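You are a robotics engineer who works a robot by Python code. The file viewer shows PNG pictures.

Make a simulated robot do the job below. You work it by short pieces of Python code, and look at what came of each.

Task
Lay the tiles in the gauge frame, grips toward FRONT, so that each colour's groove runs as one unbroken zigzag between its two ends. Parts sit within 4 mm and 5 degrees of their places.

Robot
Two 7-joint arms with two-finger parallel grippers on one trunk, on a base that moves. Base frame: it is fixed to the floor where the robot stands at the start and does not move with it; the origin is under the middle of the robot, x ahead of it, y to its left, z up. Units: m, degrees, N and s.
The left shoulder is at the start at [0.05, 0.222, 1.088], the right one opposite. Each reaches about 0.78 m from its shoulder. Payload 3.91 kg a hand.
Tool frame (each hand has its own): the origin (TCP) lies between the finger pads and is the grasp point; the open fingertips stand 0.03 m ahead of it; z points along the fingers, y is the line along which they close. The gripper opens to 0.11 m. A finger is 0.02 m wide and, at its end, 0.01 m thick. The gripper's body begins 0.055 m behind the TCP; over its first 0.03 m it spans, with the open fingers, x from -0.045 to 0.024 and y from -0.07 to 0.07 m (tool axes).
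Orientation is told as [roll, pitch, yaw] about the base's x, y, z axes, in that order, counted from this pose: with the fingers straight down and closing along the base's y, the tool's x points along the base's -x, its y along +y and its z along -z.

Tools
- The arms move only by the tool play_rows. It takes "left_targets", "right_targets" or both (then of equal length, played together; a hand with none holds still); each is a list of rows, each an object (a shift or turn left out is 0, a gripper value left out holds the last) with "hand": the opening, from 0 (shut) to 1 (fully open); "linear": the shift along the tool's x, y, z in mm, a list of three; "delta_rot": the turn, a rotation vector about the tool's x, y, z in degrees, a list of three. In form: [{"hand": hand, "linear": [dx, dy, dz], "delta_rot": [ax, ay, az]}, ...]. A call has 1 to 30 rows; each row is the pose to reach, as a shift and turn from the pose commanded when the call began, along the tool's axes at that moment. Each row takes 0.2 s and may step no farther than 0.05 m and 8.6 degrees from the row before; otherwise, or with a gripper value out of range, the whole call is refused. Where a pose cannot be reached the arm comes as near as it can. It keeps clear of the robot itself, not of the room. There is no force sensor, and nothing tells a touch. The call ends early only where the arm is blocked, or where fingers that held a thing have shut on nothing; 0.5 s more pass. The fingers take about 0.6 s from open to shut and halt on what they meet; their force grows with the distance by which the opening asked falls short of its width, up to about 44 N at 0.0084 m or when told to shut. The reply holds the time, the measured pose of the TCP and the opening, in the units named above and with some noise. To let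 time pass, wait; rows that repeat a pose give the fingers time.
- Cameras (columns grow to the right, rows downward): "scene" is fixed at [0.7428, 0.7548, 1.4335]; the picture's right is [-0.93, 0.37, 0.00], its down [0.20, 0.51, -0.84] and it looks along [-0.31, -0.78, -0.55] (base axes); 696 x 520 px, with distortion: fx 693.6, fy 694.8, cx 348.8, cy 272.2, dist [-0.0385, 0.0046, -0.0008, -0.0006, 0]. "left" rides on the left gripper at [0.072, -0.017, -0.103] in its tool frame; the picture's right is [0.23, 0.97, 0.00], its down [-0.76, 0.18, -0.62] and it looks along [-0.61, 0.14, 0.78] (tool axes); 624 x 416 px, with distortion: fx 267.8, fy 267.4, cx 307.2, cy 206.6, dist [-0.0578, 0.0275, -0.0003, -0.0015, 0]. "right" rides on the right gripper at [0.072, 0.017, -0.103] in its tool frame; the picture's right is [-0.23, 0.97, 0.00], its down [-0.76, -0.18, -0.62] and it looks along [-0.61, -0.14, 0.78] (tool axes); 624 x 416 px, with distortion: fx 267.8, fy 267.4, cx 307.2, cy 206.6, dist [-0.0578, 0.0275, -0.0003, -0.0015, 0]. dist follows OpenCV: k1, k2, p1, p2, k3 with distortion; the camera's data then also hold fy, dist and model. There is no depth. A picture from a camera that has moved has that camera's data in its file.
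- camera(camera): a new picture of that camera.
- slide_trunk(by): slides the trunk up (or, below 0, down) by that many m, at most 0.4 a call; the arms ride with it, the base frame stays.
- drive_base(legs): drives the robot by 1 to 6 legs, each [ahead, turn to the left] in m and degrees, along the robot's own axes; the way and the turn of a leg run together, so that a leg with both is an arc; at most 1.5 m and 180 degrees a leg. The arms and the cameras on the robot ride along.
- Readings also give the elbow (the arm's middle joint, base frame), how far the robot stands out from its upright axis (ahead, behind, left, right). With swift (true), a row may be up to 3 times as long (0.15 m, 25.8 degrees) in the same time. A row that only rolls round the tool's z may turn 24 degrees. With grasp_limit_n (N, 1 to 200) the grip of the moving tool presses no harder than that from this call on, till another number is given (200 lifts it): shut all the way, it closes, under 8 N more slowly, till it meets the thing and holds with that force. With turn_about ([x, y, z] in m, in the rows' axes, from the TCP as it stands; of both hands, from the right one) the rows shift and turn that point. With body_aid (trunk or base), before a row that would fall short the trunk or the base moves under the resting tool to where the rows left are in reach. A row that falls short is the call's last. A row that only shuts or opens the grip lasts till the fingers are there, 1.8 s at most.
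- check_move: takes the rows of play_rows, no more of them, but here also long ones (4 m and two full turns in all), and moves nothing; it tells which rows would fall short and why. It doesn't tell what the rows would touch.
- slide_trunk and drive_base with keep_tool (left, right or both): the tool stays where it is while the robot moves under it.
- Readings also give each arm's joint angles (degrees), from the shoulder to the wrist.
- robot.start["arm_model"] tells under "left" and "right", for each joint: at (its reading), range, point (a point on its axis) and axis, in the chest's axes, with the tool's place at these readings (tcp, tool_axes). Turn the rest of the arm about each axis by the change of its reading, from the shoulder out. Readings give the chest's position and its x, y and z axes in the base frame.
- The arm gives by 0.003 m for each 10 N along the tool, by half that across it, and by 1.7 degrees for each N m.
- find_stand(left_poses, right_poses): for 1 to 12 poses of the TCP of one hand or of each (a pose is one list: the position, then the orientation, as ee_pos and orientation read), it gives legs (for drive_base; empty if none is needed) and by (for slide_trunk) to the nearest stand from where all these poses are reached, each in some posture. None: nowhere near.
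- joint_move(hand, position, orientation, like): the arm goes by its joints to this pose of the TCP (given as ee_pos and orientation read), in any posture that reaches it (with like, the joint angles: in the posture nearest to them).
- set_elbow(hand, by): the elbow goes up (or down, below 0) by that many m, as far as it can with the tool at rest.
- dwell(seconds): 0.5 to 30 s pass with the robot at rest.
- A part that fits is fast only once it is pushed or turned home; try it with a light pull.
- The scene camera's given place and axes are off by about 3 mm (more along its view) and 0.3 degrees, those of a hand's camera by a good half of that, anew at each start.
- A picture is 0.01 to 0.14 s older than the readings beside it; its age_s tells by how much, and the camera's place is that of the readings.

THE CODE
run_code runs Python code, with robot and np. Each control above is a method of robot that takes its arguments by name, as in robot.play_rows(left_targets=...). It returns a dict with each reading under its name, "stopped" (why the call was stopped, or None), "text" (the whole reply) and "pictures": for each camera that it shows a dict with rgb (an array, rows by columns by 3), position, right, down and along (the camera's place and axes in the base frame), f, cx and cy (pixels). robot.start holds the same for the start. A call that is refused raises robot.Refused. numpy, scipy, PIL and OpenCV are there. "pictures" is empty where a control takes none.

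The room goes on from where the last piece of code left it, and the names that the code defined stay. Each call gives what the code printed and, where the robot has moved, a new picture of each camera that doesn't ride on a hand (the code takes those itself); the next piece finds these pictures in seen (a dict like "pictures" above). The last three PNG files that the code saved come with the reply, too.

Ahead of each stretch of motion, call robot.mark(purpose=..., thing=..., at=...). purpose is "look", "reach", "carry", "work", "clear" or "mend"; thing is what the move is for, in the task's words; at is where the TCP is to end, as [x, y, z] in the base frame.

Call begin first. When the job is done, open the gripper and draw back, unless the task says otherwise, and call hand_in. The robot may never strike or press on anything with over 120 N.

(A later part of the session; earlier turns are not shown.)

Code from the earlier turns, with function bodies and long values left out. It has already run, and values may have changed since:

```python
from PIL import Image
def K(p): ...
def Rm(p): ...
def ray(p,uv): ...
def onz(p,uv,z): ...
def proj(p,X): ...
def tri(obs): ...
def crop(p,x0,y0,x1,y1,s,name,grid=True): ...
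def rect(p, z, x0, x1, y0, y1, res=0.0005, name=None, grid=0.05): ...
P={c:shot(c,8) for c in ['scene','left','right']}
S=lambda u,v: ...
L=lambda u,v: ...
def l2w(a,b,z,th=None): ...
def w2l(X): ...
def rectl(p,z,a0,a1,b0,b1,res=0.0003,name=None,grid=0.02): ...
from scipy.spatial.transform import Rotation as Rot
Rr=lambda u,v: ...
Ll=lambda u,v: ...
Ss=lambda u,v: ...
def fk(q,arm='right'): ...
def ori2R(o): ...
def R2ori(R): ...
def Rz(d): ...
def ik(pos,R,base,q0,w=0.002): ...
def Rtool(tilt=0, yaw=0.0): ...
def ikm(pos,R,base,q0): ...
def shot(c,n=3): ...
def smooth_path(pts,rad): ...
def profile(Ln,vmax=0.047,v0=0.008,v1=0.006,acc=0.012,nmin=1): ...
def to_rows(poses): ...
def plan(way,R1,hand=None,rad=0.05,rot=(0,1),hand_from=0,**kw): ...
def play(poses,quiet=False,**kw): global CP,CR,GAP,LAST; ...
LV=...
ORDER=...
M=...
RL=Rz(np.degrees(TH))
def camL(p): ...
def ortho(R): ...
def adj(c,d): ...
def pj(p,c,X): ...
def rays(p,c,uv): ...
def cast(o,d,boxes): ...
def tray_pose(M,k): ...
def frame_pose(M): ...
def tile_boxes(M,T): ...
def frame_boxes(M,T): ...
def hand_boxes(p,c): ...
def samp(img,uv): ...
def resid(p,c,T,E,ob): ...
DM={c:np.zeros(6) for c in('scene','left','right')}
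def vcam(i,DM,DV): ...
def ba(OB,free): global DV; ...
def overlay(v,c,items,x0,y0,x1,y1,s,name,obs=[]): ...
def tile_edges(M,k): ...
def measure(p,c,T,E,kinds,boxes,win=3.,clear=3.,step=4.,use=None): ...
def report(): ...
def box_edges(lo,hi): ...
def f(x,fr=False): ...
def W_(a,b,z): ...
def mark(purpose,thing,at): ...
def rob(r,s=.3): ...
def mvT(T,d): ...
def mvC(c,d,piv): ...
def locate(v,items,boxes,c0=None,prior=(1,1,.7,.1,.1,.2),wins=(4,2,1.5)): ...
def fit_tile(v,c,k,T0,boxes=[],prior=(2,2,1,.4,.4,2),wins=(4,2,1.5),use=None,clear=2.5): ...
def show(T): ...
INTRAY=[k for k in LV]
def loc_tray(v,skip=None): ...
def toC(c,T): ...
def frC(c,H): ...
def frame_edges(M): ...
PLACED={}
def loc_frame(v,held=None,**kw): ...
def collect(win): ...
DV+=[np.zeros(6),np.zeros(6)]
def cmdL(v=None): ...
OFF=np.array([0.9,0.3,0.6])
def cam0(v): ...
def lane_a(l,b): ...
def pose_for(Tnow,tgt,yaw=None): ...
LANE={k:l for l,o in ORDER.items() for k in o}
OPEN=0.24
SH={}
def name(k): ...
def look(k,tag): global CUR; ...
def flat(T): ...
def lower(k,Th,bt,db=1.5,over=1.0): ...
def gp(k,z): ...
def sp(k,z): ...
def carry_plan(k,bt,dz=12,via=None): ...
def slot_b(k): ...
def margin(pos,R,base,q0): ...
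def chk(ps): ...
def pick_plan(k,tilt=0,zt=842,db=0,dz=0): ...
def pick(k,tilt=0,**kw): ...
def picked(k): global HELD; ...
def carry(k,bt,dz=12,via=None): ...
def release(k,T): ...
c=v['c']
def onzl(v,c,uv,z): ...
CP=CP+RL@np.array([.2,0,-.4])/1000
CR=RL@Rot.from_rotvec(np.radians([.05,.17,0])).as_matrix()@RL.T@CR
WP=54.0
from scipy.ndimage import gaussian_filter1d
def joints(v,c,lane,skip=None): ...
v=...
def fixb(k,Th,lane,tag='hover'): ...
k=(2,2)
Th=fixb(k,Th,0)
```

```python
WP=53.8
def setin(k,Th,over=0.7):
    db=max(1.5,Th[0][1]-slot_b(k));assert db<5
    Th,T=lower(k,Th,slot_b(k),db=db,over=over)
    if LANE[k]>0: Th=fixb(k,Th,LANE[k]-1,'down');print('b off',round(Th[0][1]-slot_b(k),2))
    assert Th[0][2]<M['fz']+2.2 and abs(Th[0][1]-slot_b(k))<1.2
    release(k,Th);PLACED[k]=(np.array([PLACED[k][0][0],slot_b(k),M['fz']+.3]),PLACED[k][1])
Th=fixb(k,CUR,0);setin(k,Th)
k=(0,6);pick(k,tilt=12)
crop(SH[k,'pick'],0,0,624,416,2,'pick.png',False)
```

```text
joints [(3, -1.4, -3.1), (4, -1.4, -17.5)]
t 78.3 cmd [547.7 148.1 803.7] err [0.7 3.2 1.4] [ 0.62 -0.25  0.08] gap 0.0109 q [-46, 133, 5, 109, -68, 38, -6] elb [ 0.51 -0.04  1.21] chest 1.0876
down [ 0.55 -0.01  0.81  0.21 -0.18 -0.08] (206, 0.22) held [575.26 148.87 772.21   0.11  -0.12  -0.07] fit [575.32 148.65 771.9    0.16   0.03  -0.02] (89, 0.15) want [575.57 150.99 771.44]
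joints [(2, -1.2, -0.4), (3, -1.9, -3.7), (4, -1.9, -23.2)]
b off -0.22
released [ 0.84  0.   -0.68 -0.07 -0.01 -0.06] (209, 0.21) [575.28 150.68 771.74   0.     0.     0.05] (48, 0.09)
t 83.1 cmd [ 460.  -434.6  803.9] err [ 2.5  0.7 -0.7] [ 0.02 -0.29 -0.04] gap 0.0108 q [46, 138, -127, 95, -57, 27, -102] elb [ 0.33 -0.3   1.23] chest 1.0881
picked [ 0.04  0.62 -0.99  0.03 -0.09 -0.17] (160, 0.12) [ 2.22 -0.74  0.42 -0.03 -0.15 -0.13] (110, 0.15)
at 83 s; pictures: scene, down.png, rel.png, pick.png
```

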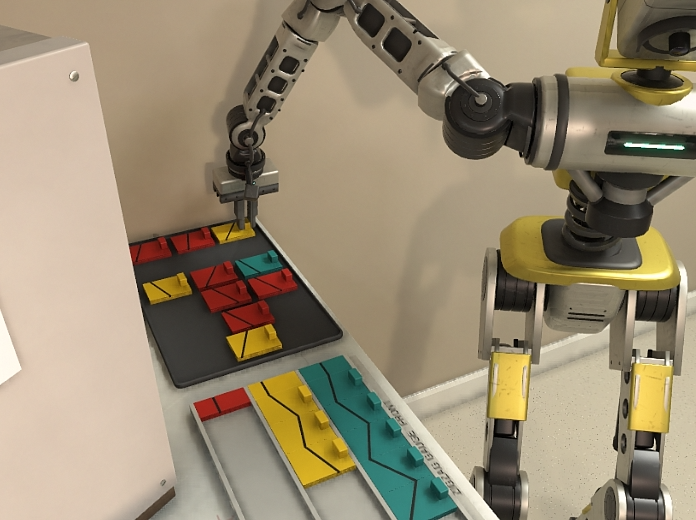

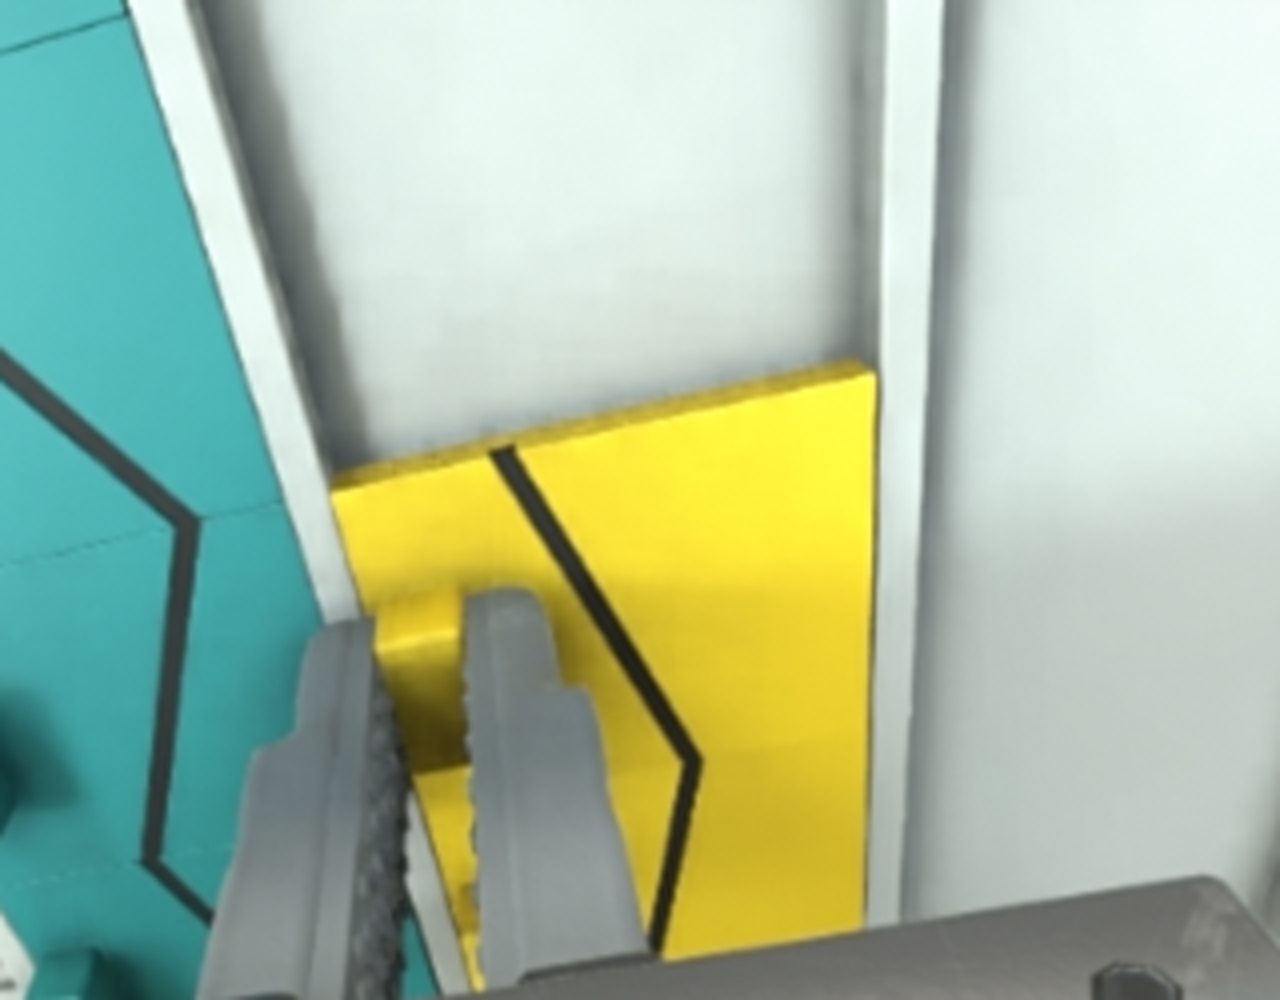

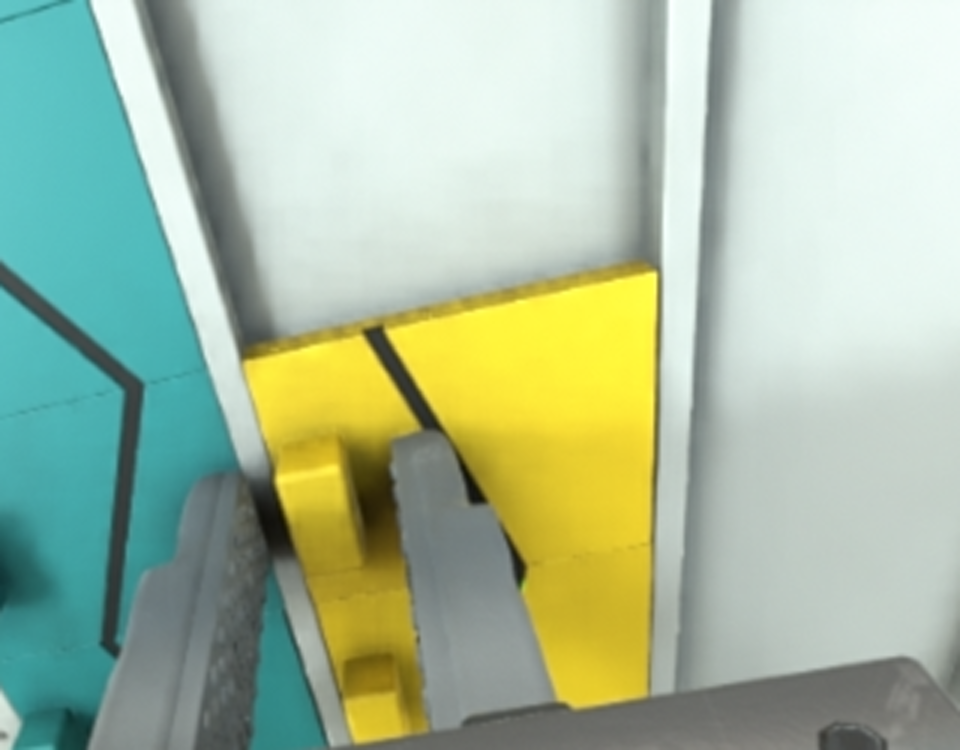

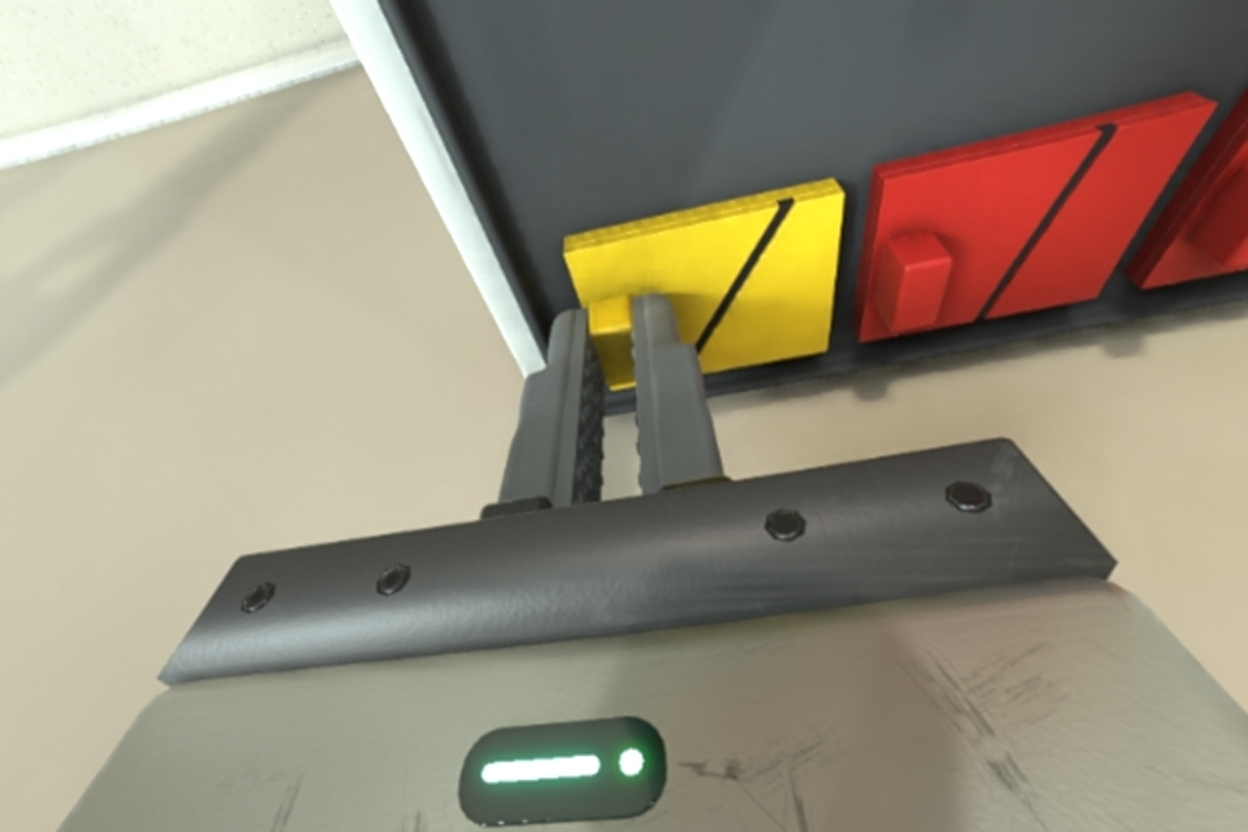

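```python
def pick_plan(k,tilt=0,zt=842,db=0,dz=0):
    T0=tray_pose(M,k);R=Rtool(tilt);Rl=RL.T@R
    tip=T0[0]+[M['ka'],db,dz+3.5+10*np.sin(np.radians(tilt))*.6]
    g=tip-Rl[:,2]*31.2-OFF+[max(0,k[1]-3)*.25,(3-k[1])*.4,0];p,_=cmdL()
    return plan([W_(p[0],p[1],zt),W_(g[0],g[1],zt),W_(*g)],R,rad=[(0.028,0.05),(0.05,0.026)],rot=(0.1,0.7),v0=0.012,v1=0.008)
Th,T=carry(k,slot_b(k)+1.0);Th=fixb(k,Th,0)
```

```text
t 87.4 cmd [548.3 211.6 816.1] err [2.4 1.1 1.2] [ 0.12 -0.19  0.06] gap 0.0108 q [-60, 142, 24, 92, -61, 59, -5] elb [0.51 0.03 1.19] chest 1.0879
hover [ 1.02 -0.    0.49 -0.   -0.15 -0.08] (181, 0.17) held [576.32 205.75 784.    -0.06  -0.21  -0.13] fit [576.41 205.76 783.99  -0.07  -0.24   0.05] (93, 0.14) want [575.61 204.79 771.44]
joints [(3, -0.3, -0.5), (4, -1.5, -5.5)]
at 87 s; pictures: scene, hover.png
```

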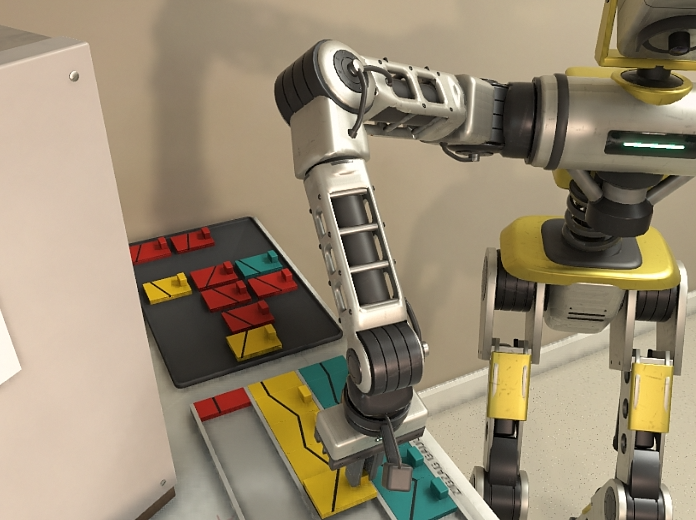

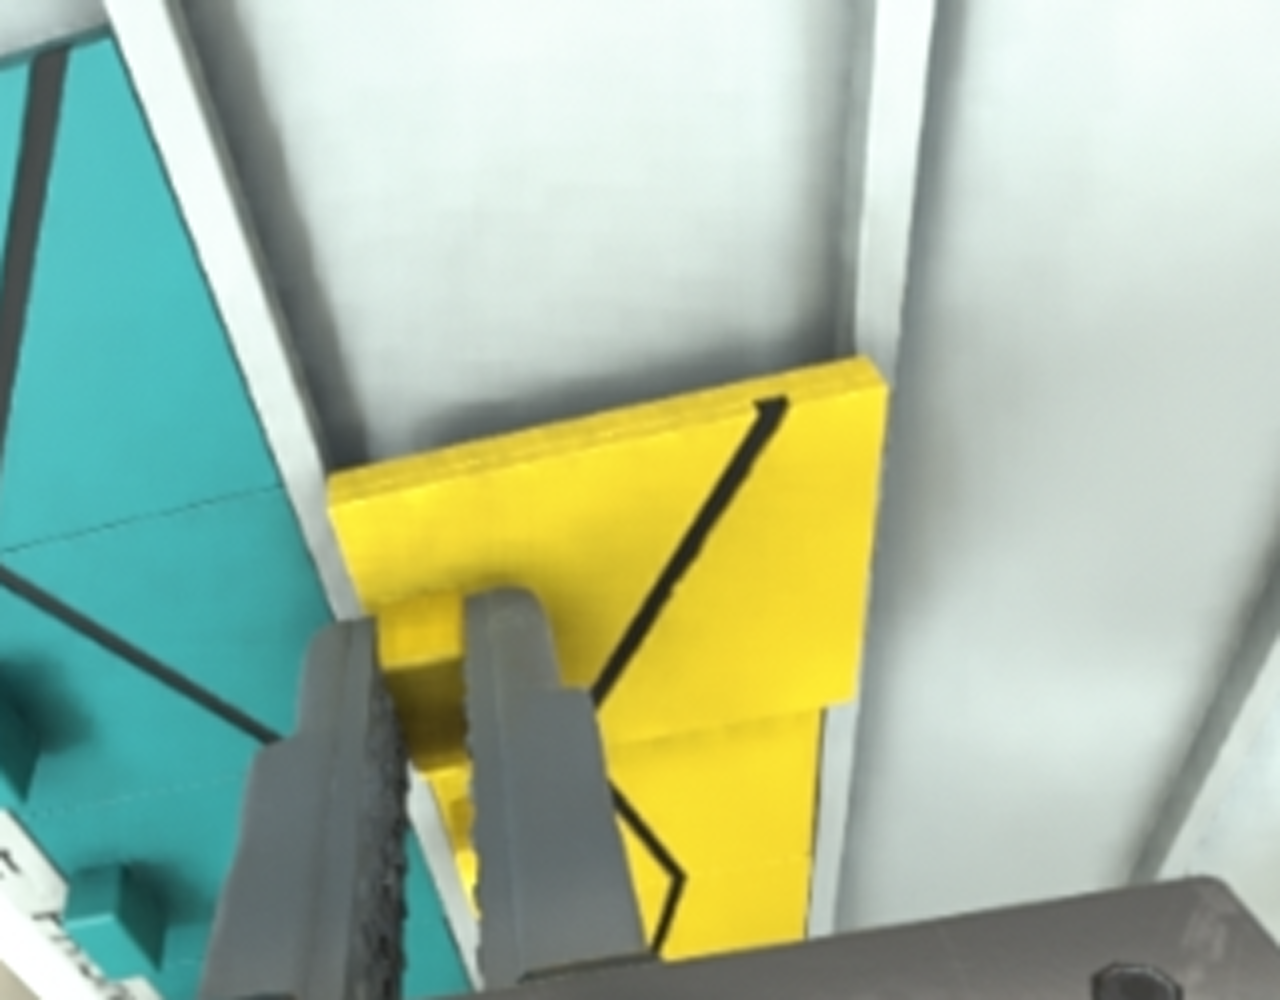

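```python
def fixb(k,Th,lane,tag='hover'):
    v=SH[k,tag];J=[j for j in joints(v,v['c'],lane) if j[2]<-1];print('joints',J)
    if not J: return Th
    return Th[0]-[0,np.median([j[1] for j in J]),0],Th[1]
def avgT(A,B): return np.r_[(A[0][0]+B[0][0])/2,A[0][1:]],Rot.from_matrix([A[1],B[1]]).mean().as_matrix()
Th=fixb(k,avgT(CUR,T),0);setin(k,Th)
k=(2,6);pick(k,tilt=12)
Th,T=carry(k,slot_b(k)+1.0);Th=avgT(Th,T)
```

```text
joints [(4, -1.5, -5.5)]
t 88.4 cmd [547.6 208.5 803.7] err [-0.1  2.8  1.8] [ 0.12 -0.28  0.09] gap 0.0108 q [-62, 142, 24, 92, -62, 57, -4] elb [0.51 0.04 1.19] chest 1.088
down [ 0.7  -0.    0.56 -0.03 -0.18 -0.04] (219, 0.16) held [575.25 202.62 771.63  -0.08  -0.24  -0.09] fit [575.26 202.46 771.49  -0.06  -0.06  -0.13] (92, 0.09) want [575.61 204.79 771.44]
joints [(4, -1.9, -5.3)]
b off -0.27
released [ 0.68 -0.    0.74 -0.01 -0.25 -0.07] (232, 0.15) [575.27 203.06 771.74  -0.     0.    -0.03] (58, 0.11)
t 93.7 cmd [ 622.9 -434.3  804.5] err [ 1.5  1.  -0.8] [ 0.22 -0.28  0.06] gap 0.0106 q [51, 116, -118, 60, -46, 47, -107] elb [ 0.42 -0.28  1.15] chest 1.088
picked [ 0.34  0.73 -1.99  0.04 -0.08 -0.12] (64, 0.13) [ 1.19 -0.42 -0.08 -0.27  0.05 -0.05] (117, 0.11)
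t 97.2 cmd [625.1  50.5 816.2] err [2.8 1.3 0.6] [ 0.22 -0.18  0.09] gap 0.0106 q [-40, 116, 4, 97, -76, 63, -20] elb [ 0.52 -0.11  1.17] chest 1.0876
hover [ 2.06 -0.02  0.76  0.03 -0.13 -0.11] (118, 0.15) held [654.2   44.32 784.26  -0.28  -0.    -0.15] fit [654.01  43.59 784.27  -0.09   0.06  -0.14] (97, 0.13) want [652.45  43.39 771.44]
at 97 s; pictures: scene, down.png, rel.png, hover.png
```

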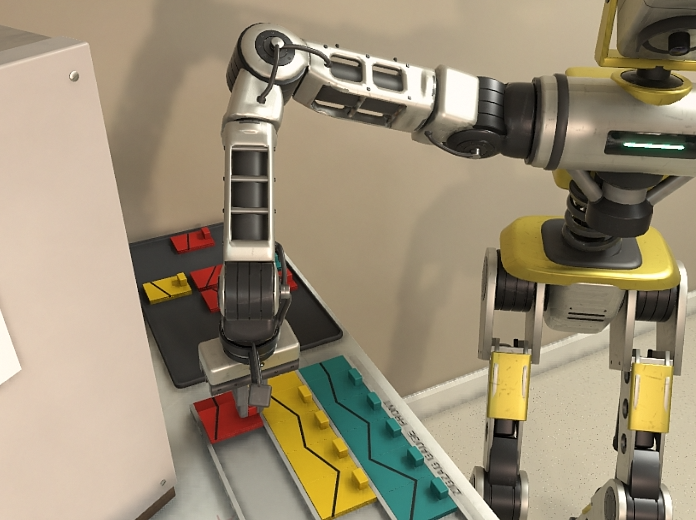

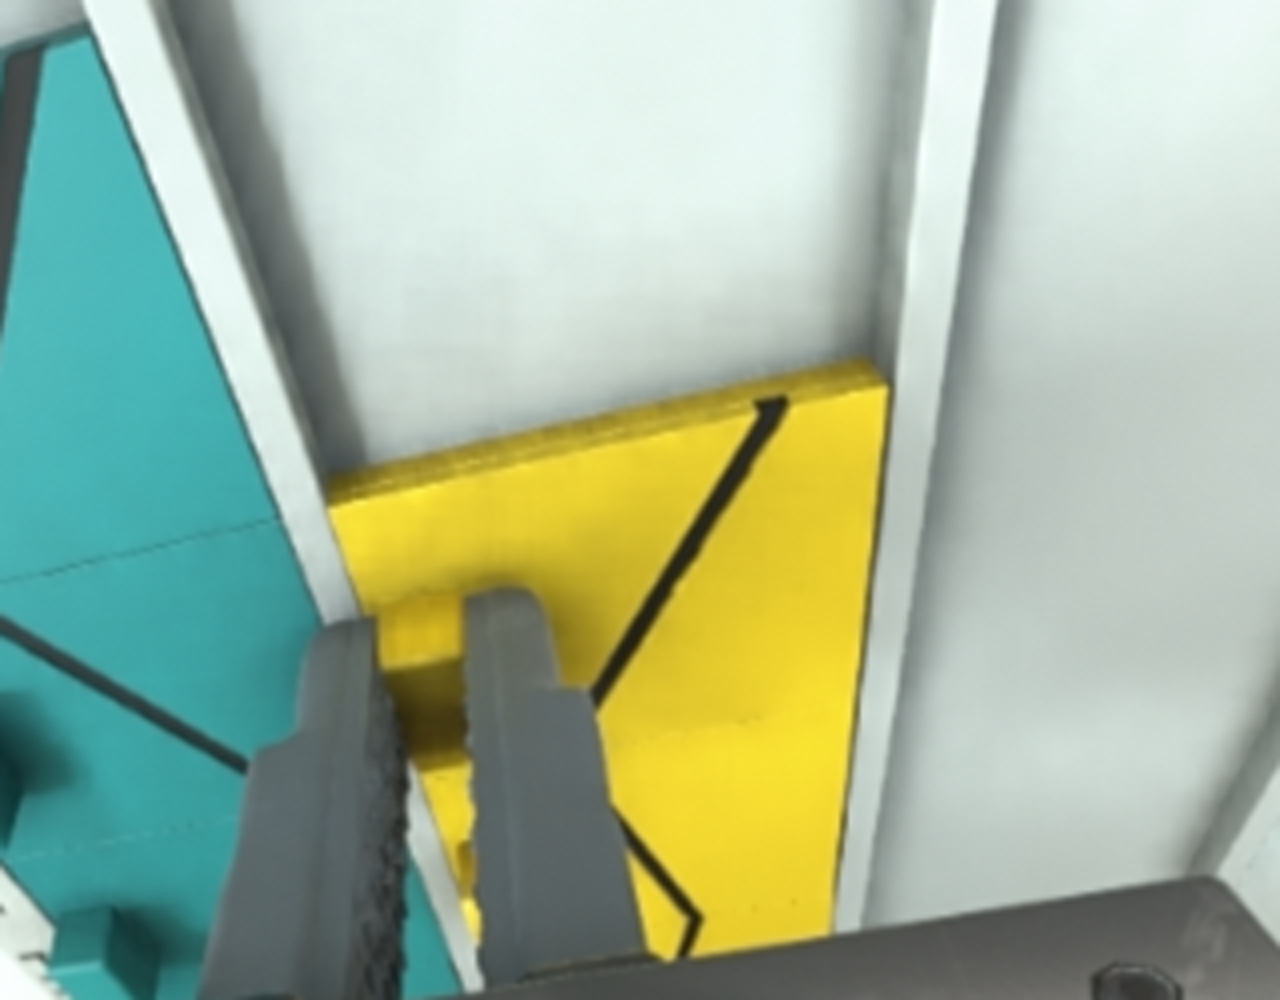

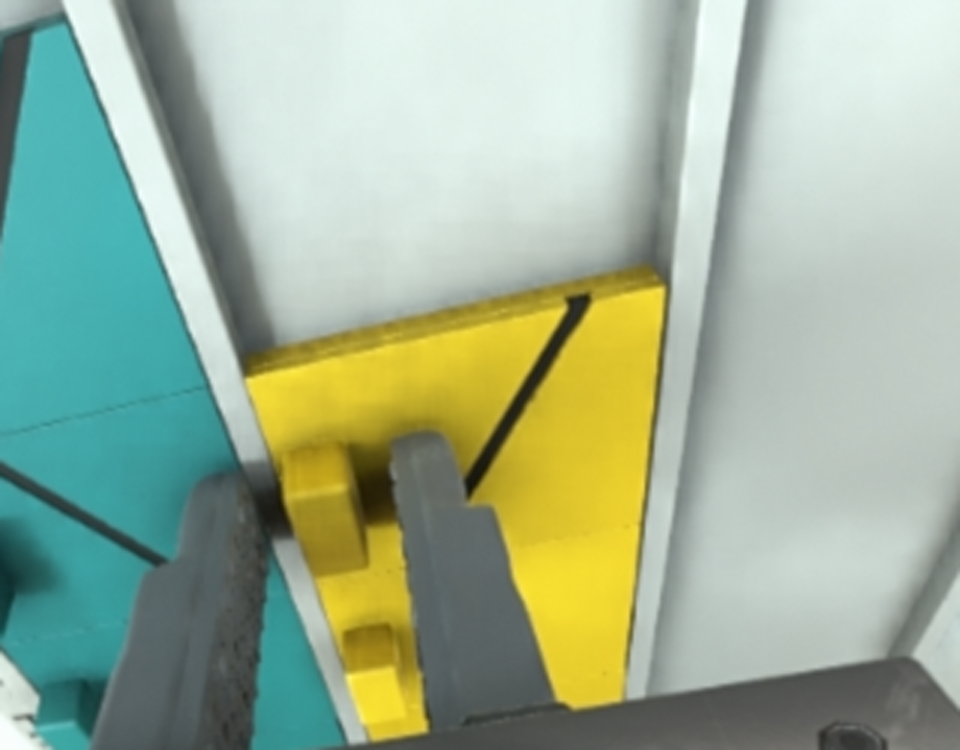

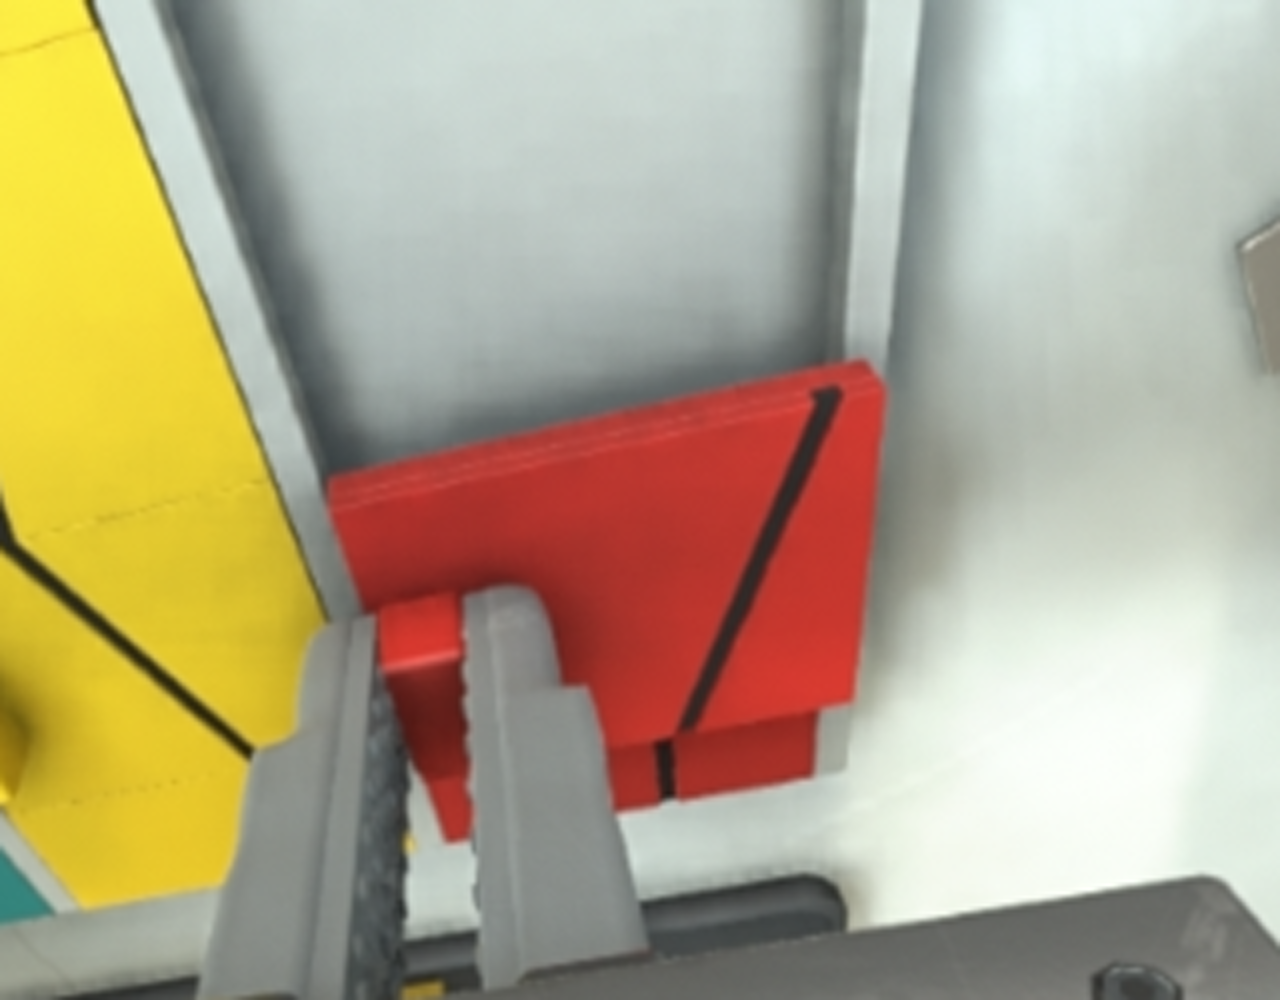

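```python
v=SH[k,'hover'];c=v['c']
overlay(v,c,[(frame_pose(M),frame_edges(M)),(T,tile_edges(M,k))],180,0,500,250,4,'a.png',[x[2] for x in v['ob']])
r_=resid(v,c,*v['ob'][0]);ei=v['ob'][0][2][:,0]
print([(int(e),int((ei==e).sum()),round(float(np.median(r_[ei==e])),2)) for e in np.unique(ei)])
print(joints(v,c,1),joints(v,c,0))
```

```text
[(0, 5, -0.29), (1, 5, 0.01), (2, 6, 0.07), (3, 16, -0.03), (13, 4, 0.04), (15, 4, -0.27), (24, 3, -0.12), (26, 3, -0.18), (27, 10, 0.16), (40, 13, -0.02), (41, 19, -0.07), (42, 7, 0.06), (43, 23, 0.11)]
[(0, 0.1, -0.9), (1, -0.0, -1.9), (2, -0.1, -8.0)] [(1, 0.2, -1.1), (2, -0.1, -8.7)]
at 97 s; pictures: a.png
```

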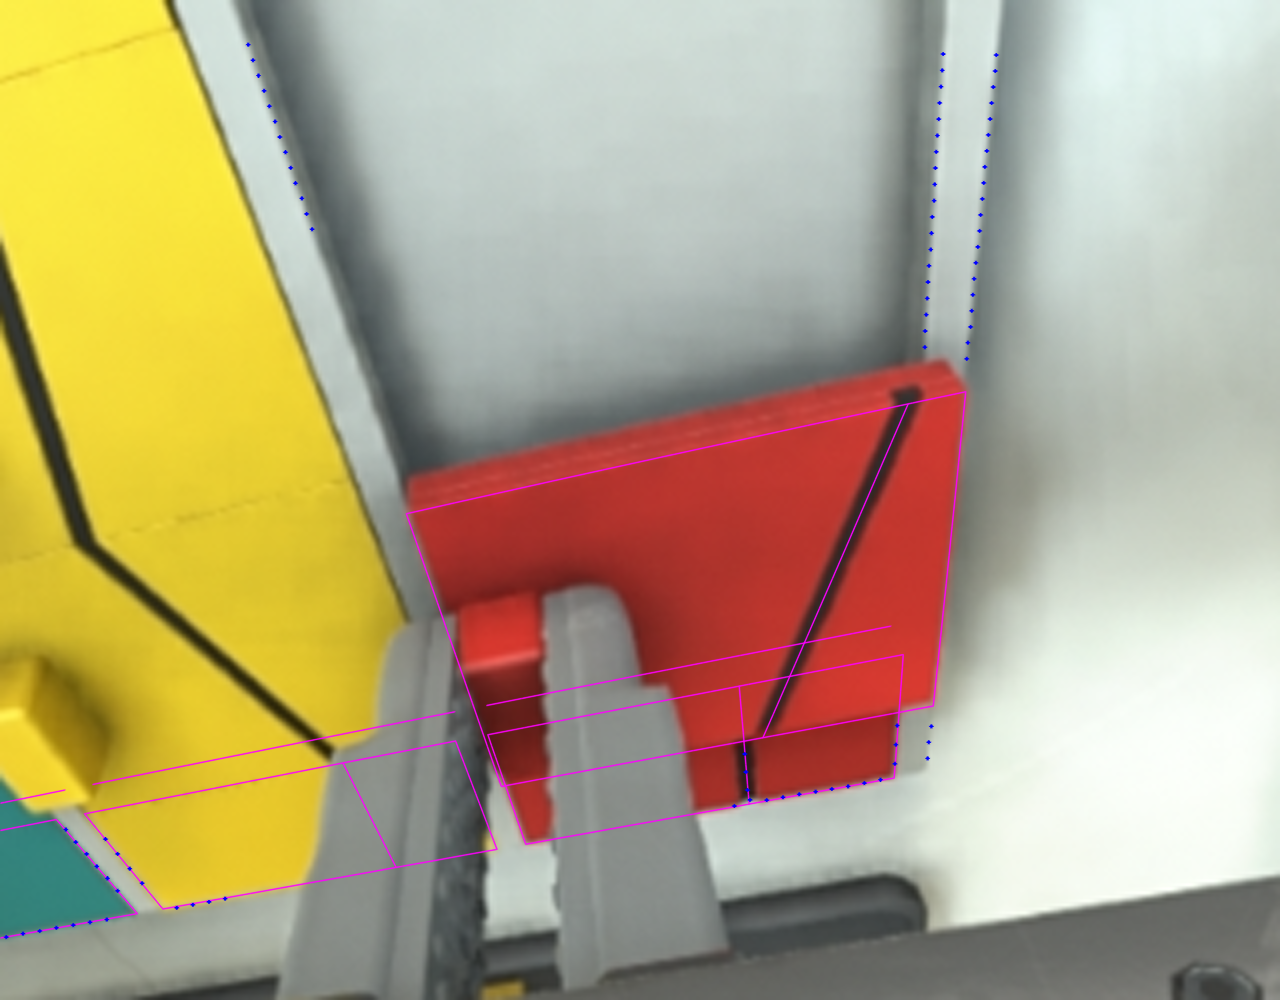

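```python
def lower(k,Th,bt,db=1.5,over=1.0):
    at=lane_a(LANE[k],bt)+0.1
    seq=[(db,10),(db,5),(-over,1.6),(-over,0.0)]
    if np.hypot(at-Th[0][0],bt+db-Th[0][1])>.9: seq=[(db,11.3),(db,9.3)]+seq[1:]
    play([pose_for(Th,[at,bt+d,M['fz']+dz],M['fth'])+(None,) for d,dz in seq])
    return look(k,'down')
def setin(k,Th,over=0.7,dbmin=1.5):
    db=max(dbmin,Th[0][1]-slot_b(k));assert db<5
    Th,T=lower(k,Th,slot_b(k),db=db,over=over)
    if LANE[k]>0: Th=fixb(k,Th,LANE[k]-1,'down');print('b off',round(Th[0][1]-slot_b(k),2))
    assert Th[0][2]<M['fz']+2.2 and abs(Th[0][1]-slot_b(k))<1.2
    release(k,Th);PLACED[k]=(np.array([PLACED[k][0][0],slot_b(k),M['fz']+.3]),PLACED[k][1])
setin(k,Th,dbmin=2.0)
k=(0,2);pick(k)
Th,T=carry(k,slot_b(k)+1.5);Th=fixb(k,avgT(Th,T),1)
```

```text
t 98.4 cmd [623.6  48.8 803.4] err [1.9 1.9 1.7] [ 0.24 -0.47  0.15] gap 0.0106 q [-42, 116, 5, 97, -77, 61, -20] elb [ 0.52 -0.11  1.17] chest 1.0877
down [ 1.52  1.47  0.97  0.1  -0.24 -0.08] (170, 0.15) held [652.11  44.19 771.69  -0.21  -0.11  -0.02] fit [652.17  44.21 771.78  -0.08  -0.2    0.05] (97, 0.18) want [652.45  43.39 771.44]
joints [(1, 0.5, -1.6), (2, 0.3, -7.9)]
b off 0.4
released [ 2.04  3.2   2.53  0.05  0.16 -0.1 ] (142, 0.19) [652.23  45.08 771.74   0.     0.     0.25] (63, 0.14)
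t 102.1 cmd [ 458.2 -172.9  803.9] err [1.  0.  0.9] [ 0.21 -0.08  0.1 ] gap 0.0 q [16, 134, -93, 134, -89, 14, -36] elb [ 0.4  -0.22  1.27] chest 1.0876
Traceback (most recent call last):
  File "code48", line 15, in <module>
    k=(0,2);pick(k)
            ~~~~^^^
  File "code39", line 13, in pick
    picked(k)
    ~~~~~~^^^
  File "code39", line 16, in picked
    assert 0.009<GAP<0.0125,GAP
           ^^^^^^^^^^^^^^^^
AssertionError: 0.0
at 102 s; pictures: scene, down.png, rel.png
```

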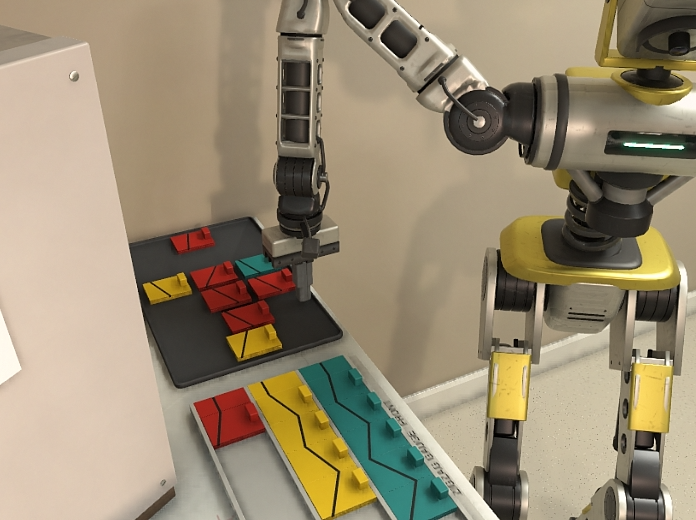

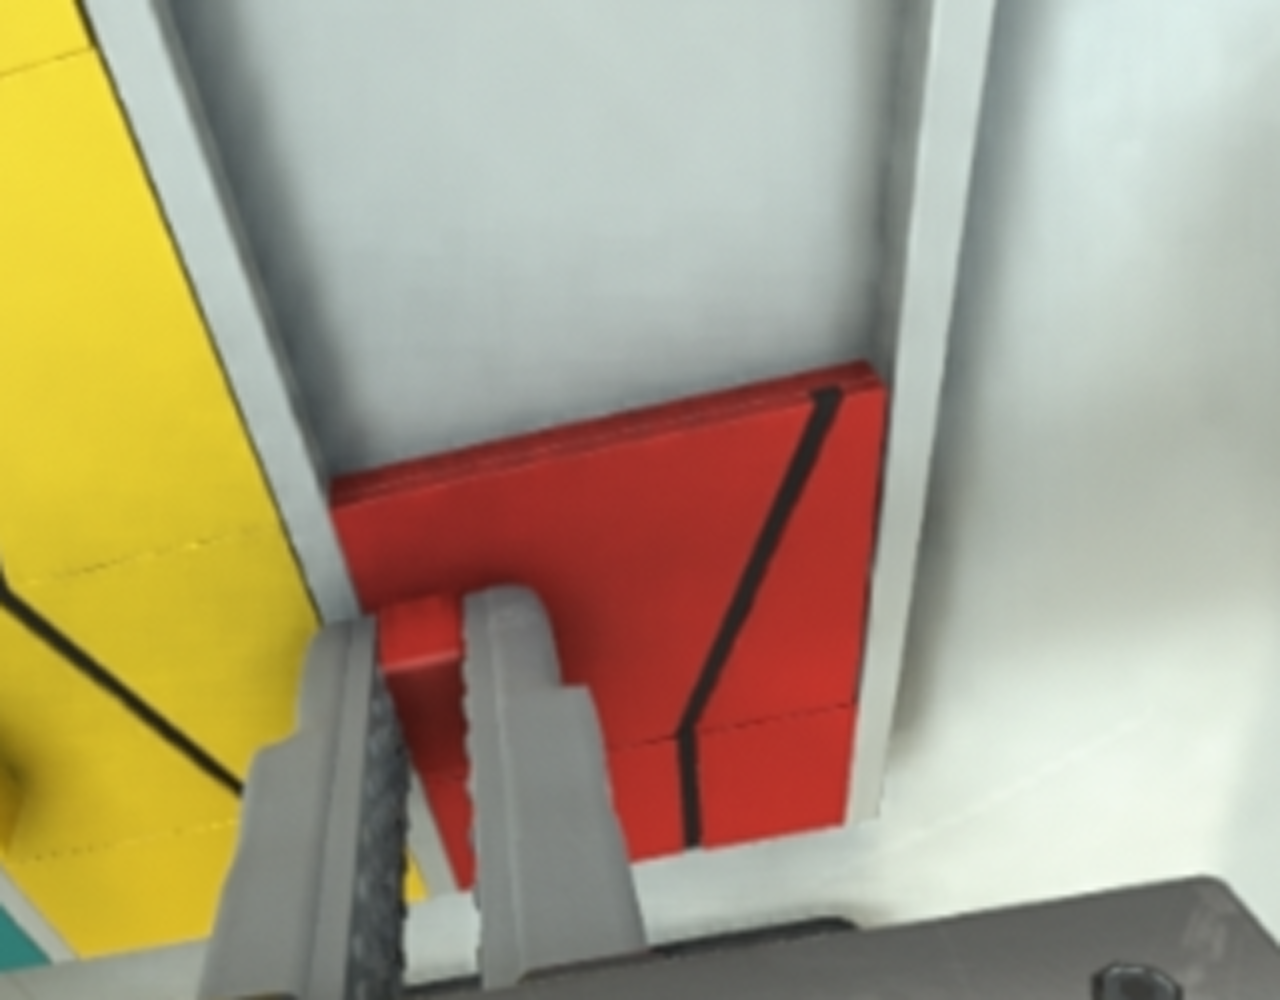

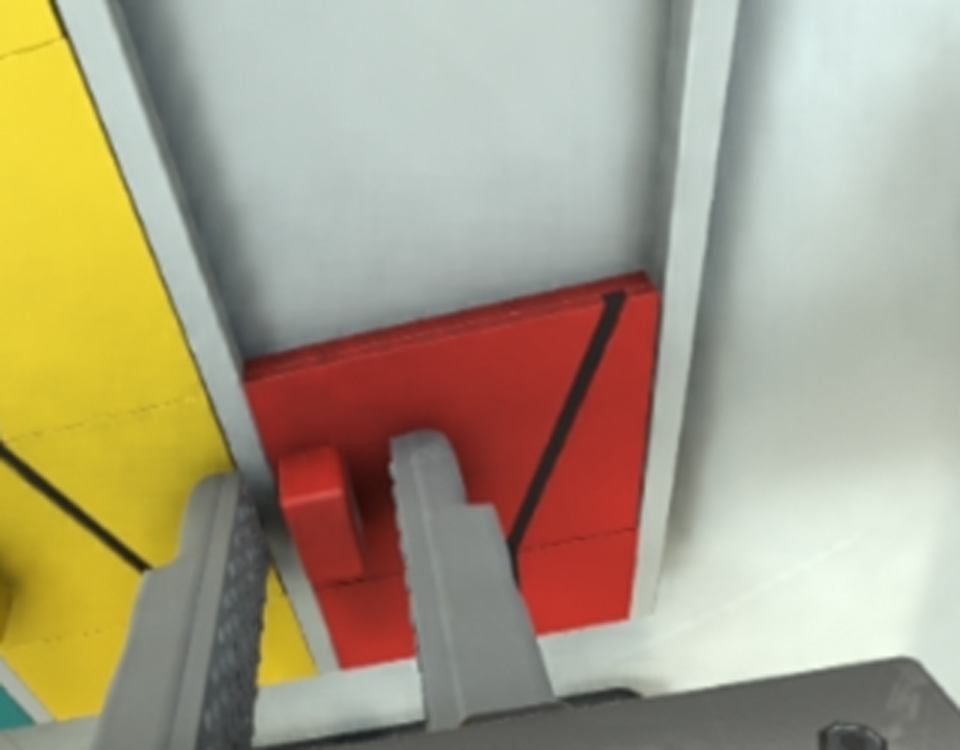

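```python
S2=shot('scene',6);V8=shot('right',4)
crop(V8,0,0,624,416,2,'a.png',False)
a=rectl(S2,0.774,0.42,0.71,-0.48,-0.04,0.0005);b=rectl(P['scene'],0.774,0.42,0.71,-0.48,-0.04,0.0005)
Image.fromarray(np.vstack([a,b])).save('b.png')
Image.fromarray(np.vstack([np.hstack([SH[(0,1),'pick']['rgb'],SH[(0,5),'pick']['rgb']]),np.hstack([SH[(2,2),'pick']['rgb'],SH[(1,2),'pick']['rgb']])])).save('c.png')
```

```text
at 102 s; pictures: a.png, b.png, c.png
```

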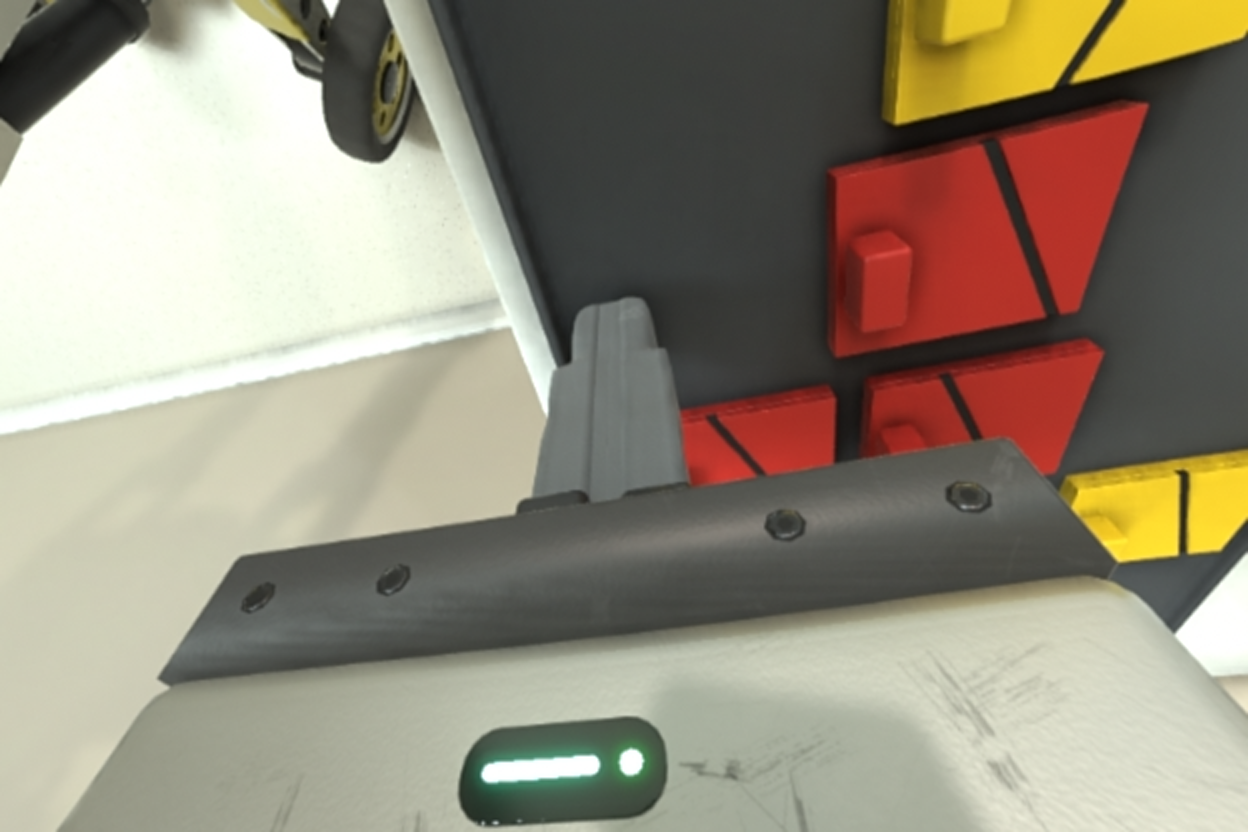

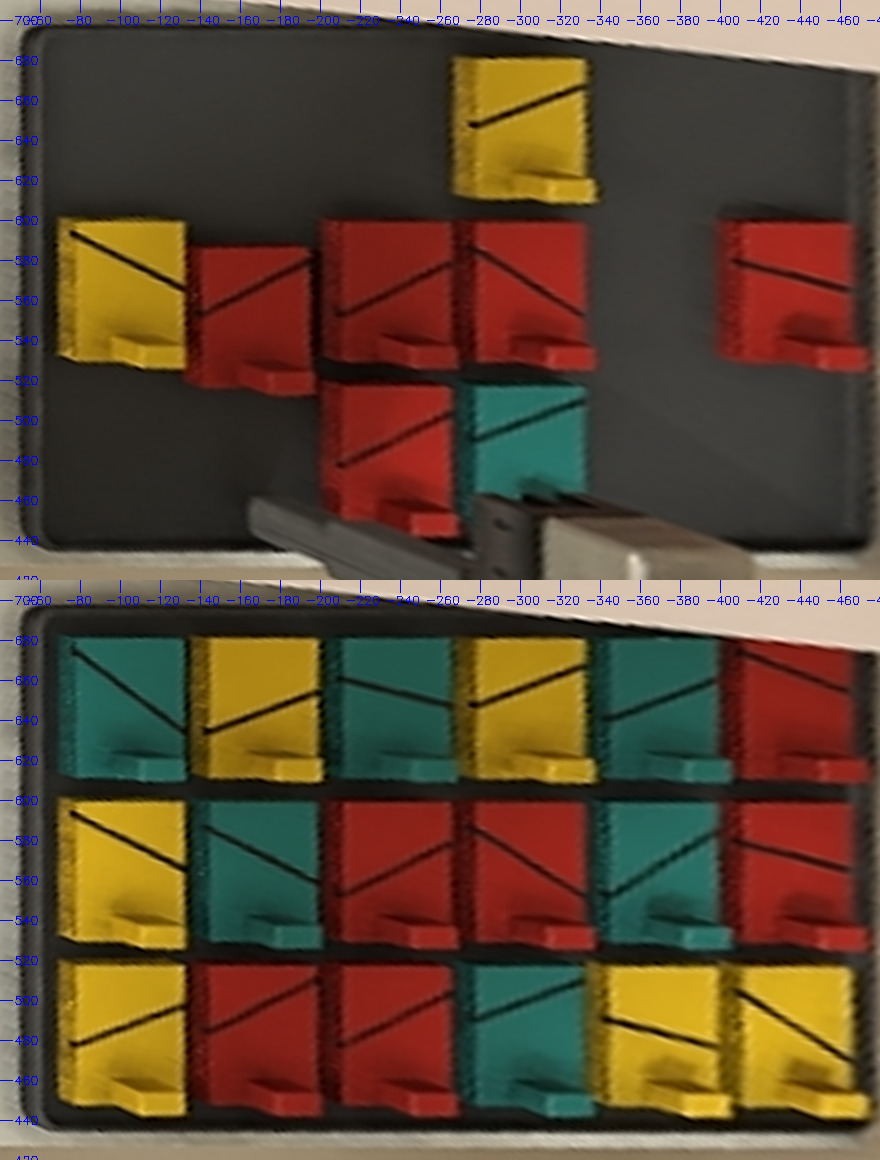

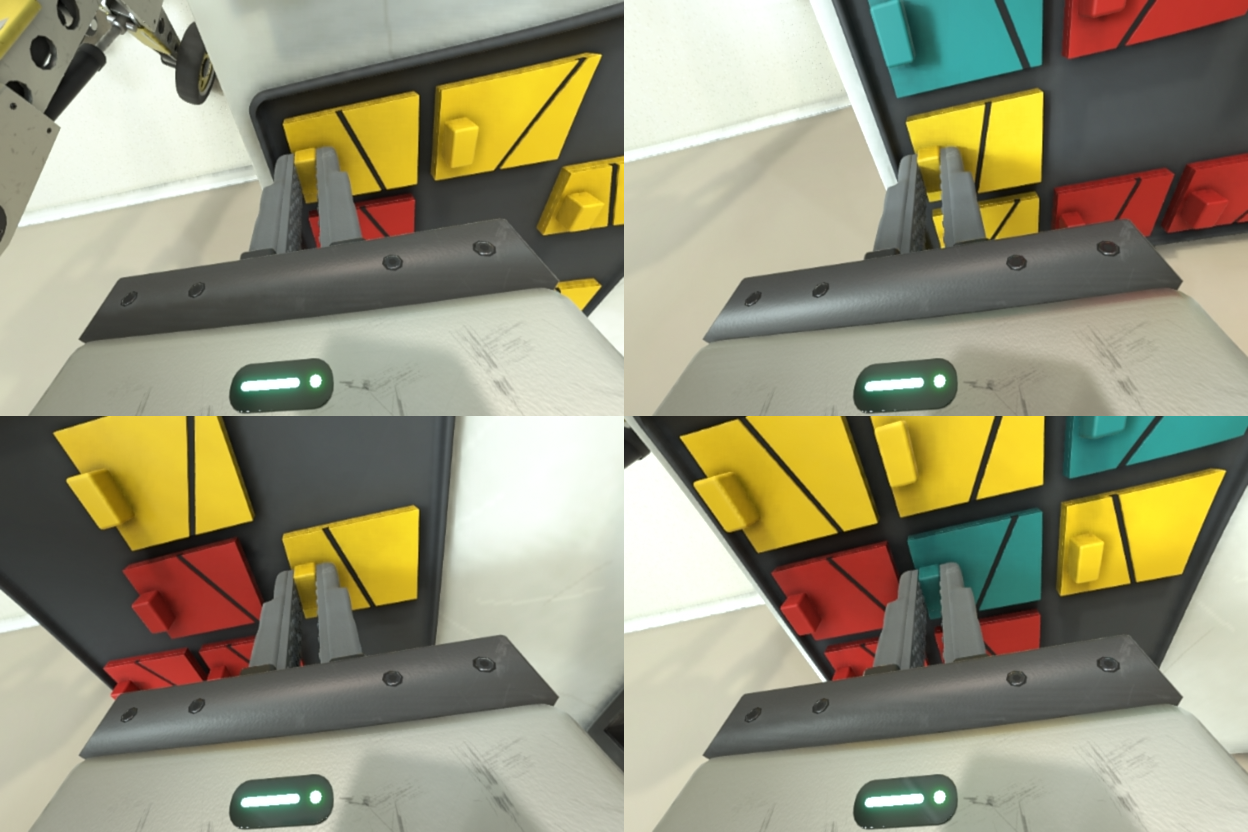

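```python
_tp=tray_pose;MOVED={}
def tray_pose(M,k): return MOVED[k] if k in MOVED else _tp(M,k)
k=(0,2);MOVED[k]=mvT(_tp(M,k),np.array([69.5,2,0,0,0,0]))
c,d,ob,st=loc_tray(V8,k);T,o,st2=fit_tile(V8,c,k,MOVED[k],prior=(3,3,.01,.01,.01,3),wins=(5,2,1.5));print(d,st,show(T)-show(_tp(M,k)),st2)
assert st2[0]>80 and st2[1]<.3
MOVED[k]=T
CS=vcam(0,DM,DV)
def scene_check(verbose=False):
    s=shot('scene',3);out={}
    for j in INTRAY+list(PLACED):
        T0=tray_pose(M,j) if j in INTRAY else PLACED[j]
        T,o,st=fit_tile(s,CS,j,T0,prior=(2,2,.01,.01,.01,2),wins=(2,1.5),use=[0,1,2] if j in INTRAY else [0])
        ng=0 if T is None else int((o[:,0]==0).sum())
        out[j]=(ng,None if T is None else (show(T)-show(T0))[[0,1,5]].round(1).tolist(),st[1])
    if verbose: print(out)
    return out
scene_check(True)
ps=pick_plan(k,zt=832)
ps=[(p,R,OPEN) for p,R,h in ps];print(len(ps),[np.round(w2l(p[0])*1000).tolist() for p in ps])
```

```text
[-1.5843  0.591  -0.4987  0.0405 -0.0064 -0.0189] (134, 0.16) [69.3   3.64  0.   -0.   -0.    0.86] (171, 0.16)
{(2, 4): (4, [-0.0, 0.2, 0.2], 0.04), (1, 1): (5, [0.1, 0.2, -0.1], 0.02), (1, 3): (4, [0.1, -0.0, 0.0], 0.02), (1, 4): (4, [0.0, 0.3, -0.4], 0.09), (1, 6): (3, [-0.0, 0.1, -0.1], 0.11), (0, 2): (5, [0.1, 0.1, 0.2], 0.02), (0, 3): (4, [0.1, 0.1, 0.0], 0.1), (0, 4): (4, [-0.1, 0.3, 0.3], 0.07), (2, 3): (8, [0.2, -0.1, -0.1], 0.03), (2, 5): (9, [0.1, 0.0, -0.0], 0.01), (1, 2): (8, [-0.2, 0.1, -0.0], 0.05), (1, 5): (12, [-0.3, -0.2, -0.0], 0.05), (2, 1): (8, [0.2, -0.2, -0.1], 0.05), (0, 1): (8, [-0.1, -0.0, -0.0], 0.02), (0, 5): (9, [0.2, -0.0, -0.1], 0.02), (2, 2): (10, [0.0, 0.0, -0.1], 0.01), (0, 6): (11, [-0.1, 0.0, -0.2], 0.09), (2, 6): (7, [-0.4, 0.1, -0.3], 0.05)}
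6 [[459.0, -173.0, 813.0], [470.0, -172.0, 827.0], [498.0, -171.0, 832.0], [521.0, -170.0, 824.0], [527.0, -169.0, 810.0], [527.0, -169.0, 804.0]]
at 102 s; pictures: none, as the robot has not moved
```

```python
def pick(k,tilt=0,purpose='reach',**kw):
    sc=scene_check()[k];print('scene',sc);assert sc[0]>=2 and abs(sc[1][0])<1.2 and abs(sc[1][1])<2.5
    ps=[(p,R,OPEN) for p,R,h in pick_plan(k,tilt,**kw)];chk(ps)
    mark(purpose,name(k),ps[-1][0])
    play(ps+[(ps[-1][0],ps[-1][1],0.0)])
    picked(k)
pick(k,purpose='mend',zt=836)
Th,T=carry(k,slot_b(k)+2.0);Th=fixb(k,avgT(Th,T),1)
```

```text
scene (5, [0.1, 0.1, 0.2], 0.03)
t 104.2 cmd [ 527.5 -169.3  803.9] err [ 2.2 -0.   0.5] [0.2  0.02 0.1 ] gap 0.0108 q [23, 129, -87, 120, -70, 28, -54] elb [ 0.4  -0.24  1.25] chest 1.0876
picked [ 0.17  0.44 -0.1  -0.    0.01 -0.06] (108, 0.14) [ 0.38 -0.02  0.34 -0.18  0.16 -0.33] (119, 0.1)
t 107.0 cmd [625.1 100.  817.1] err [ 1.2 -0.1  0.4] [0.39 0.13 0.08] gap 0.0108 q [-42, 113, 10, 97, -74, 56, -21] elb [ 0.52 -0.12  1.16] chest 1.0881
hover [ 1.36 -0.    1.5   0.02  0.05 -0.1 ] (55, 0.17) held [653.56  99.15 784.92  -0.16   0.2   -0.15] fit [653.75  98.39 784.65   0.02   0.53  -0.37] (90, 0.26) want [652.49  97.19 771.44]
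joints [(2, 0.6, -3.0), (3, 0.5, -8.4)]
at 107 s; pictures: scene, hover.png
```

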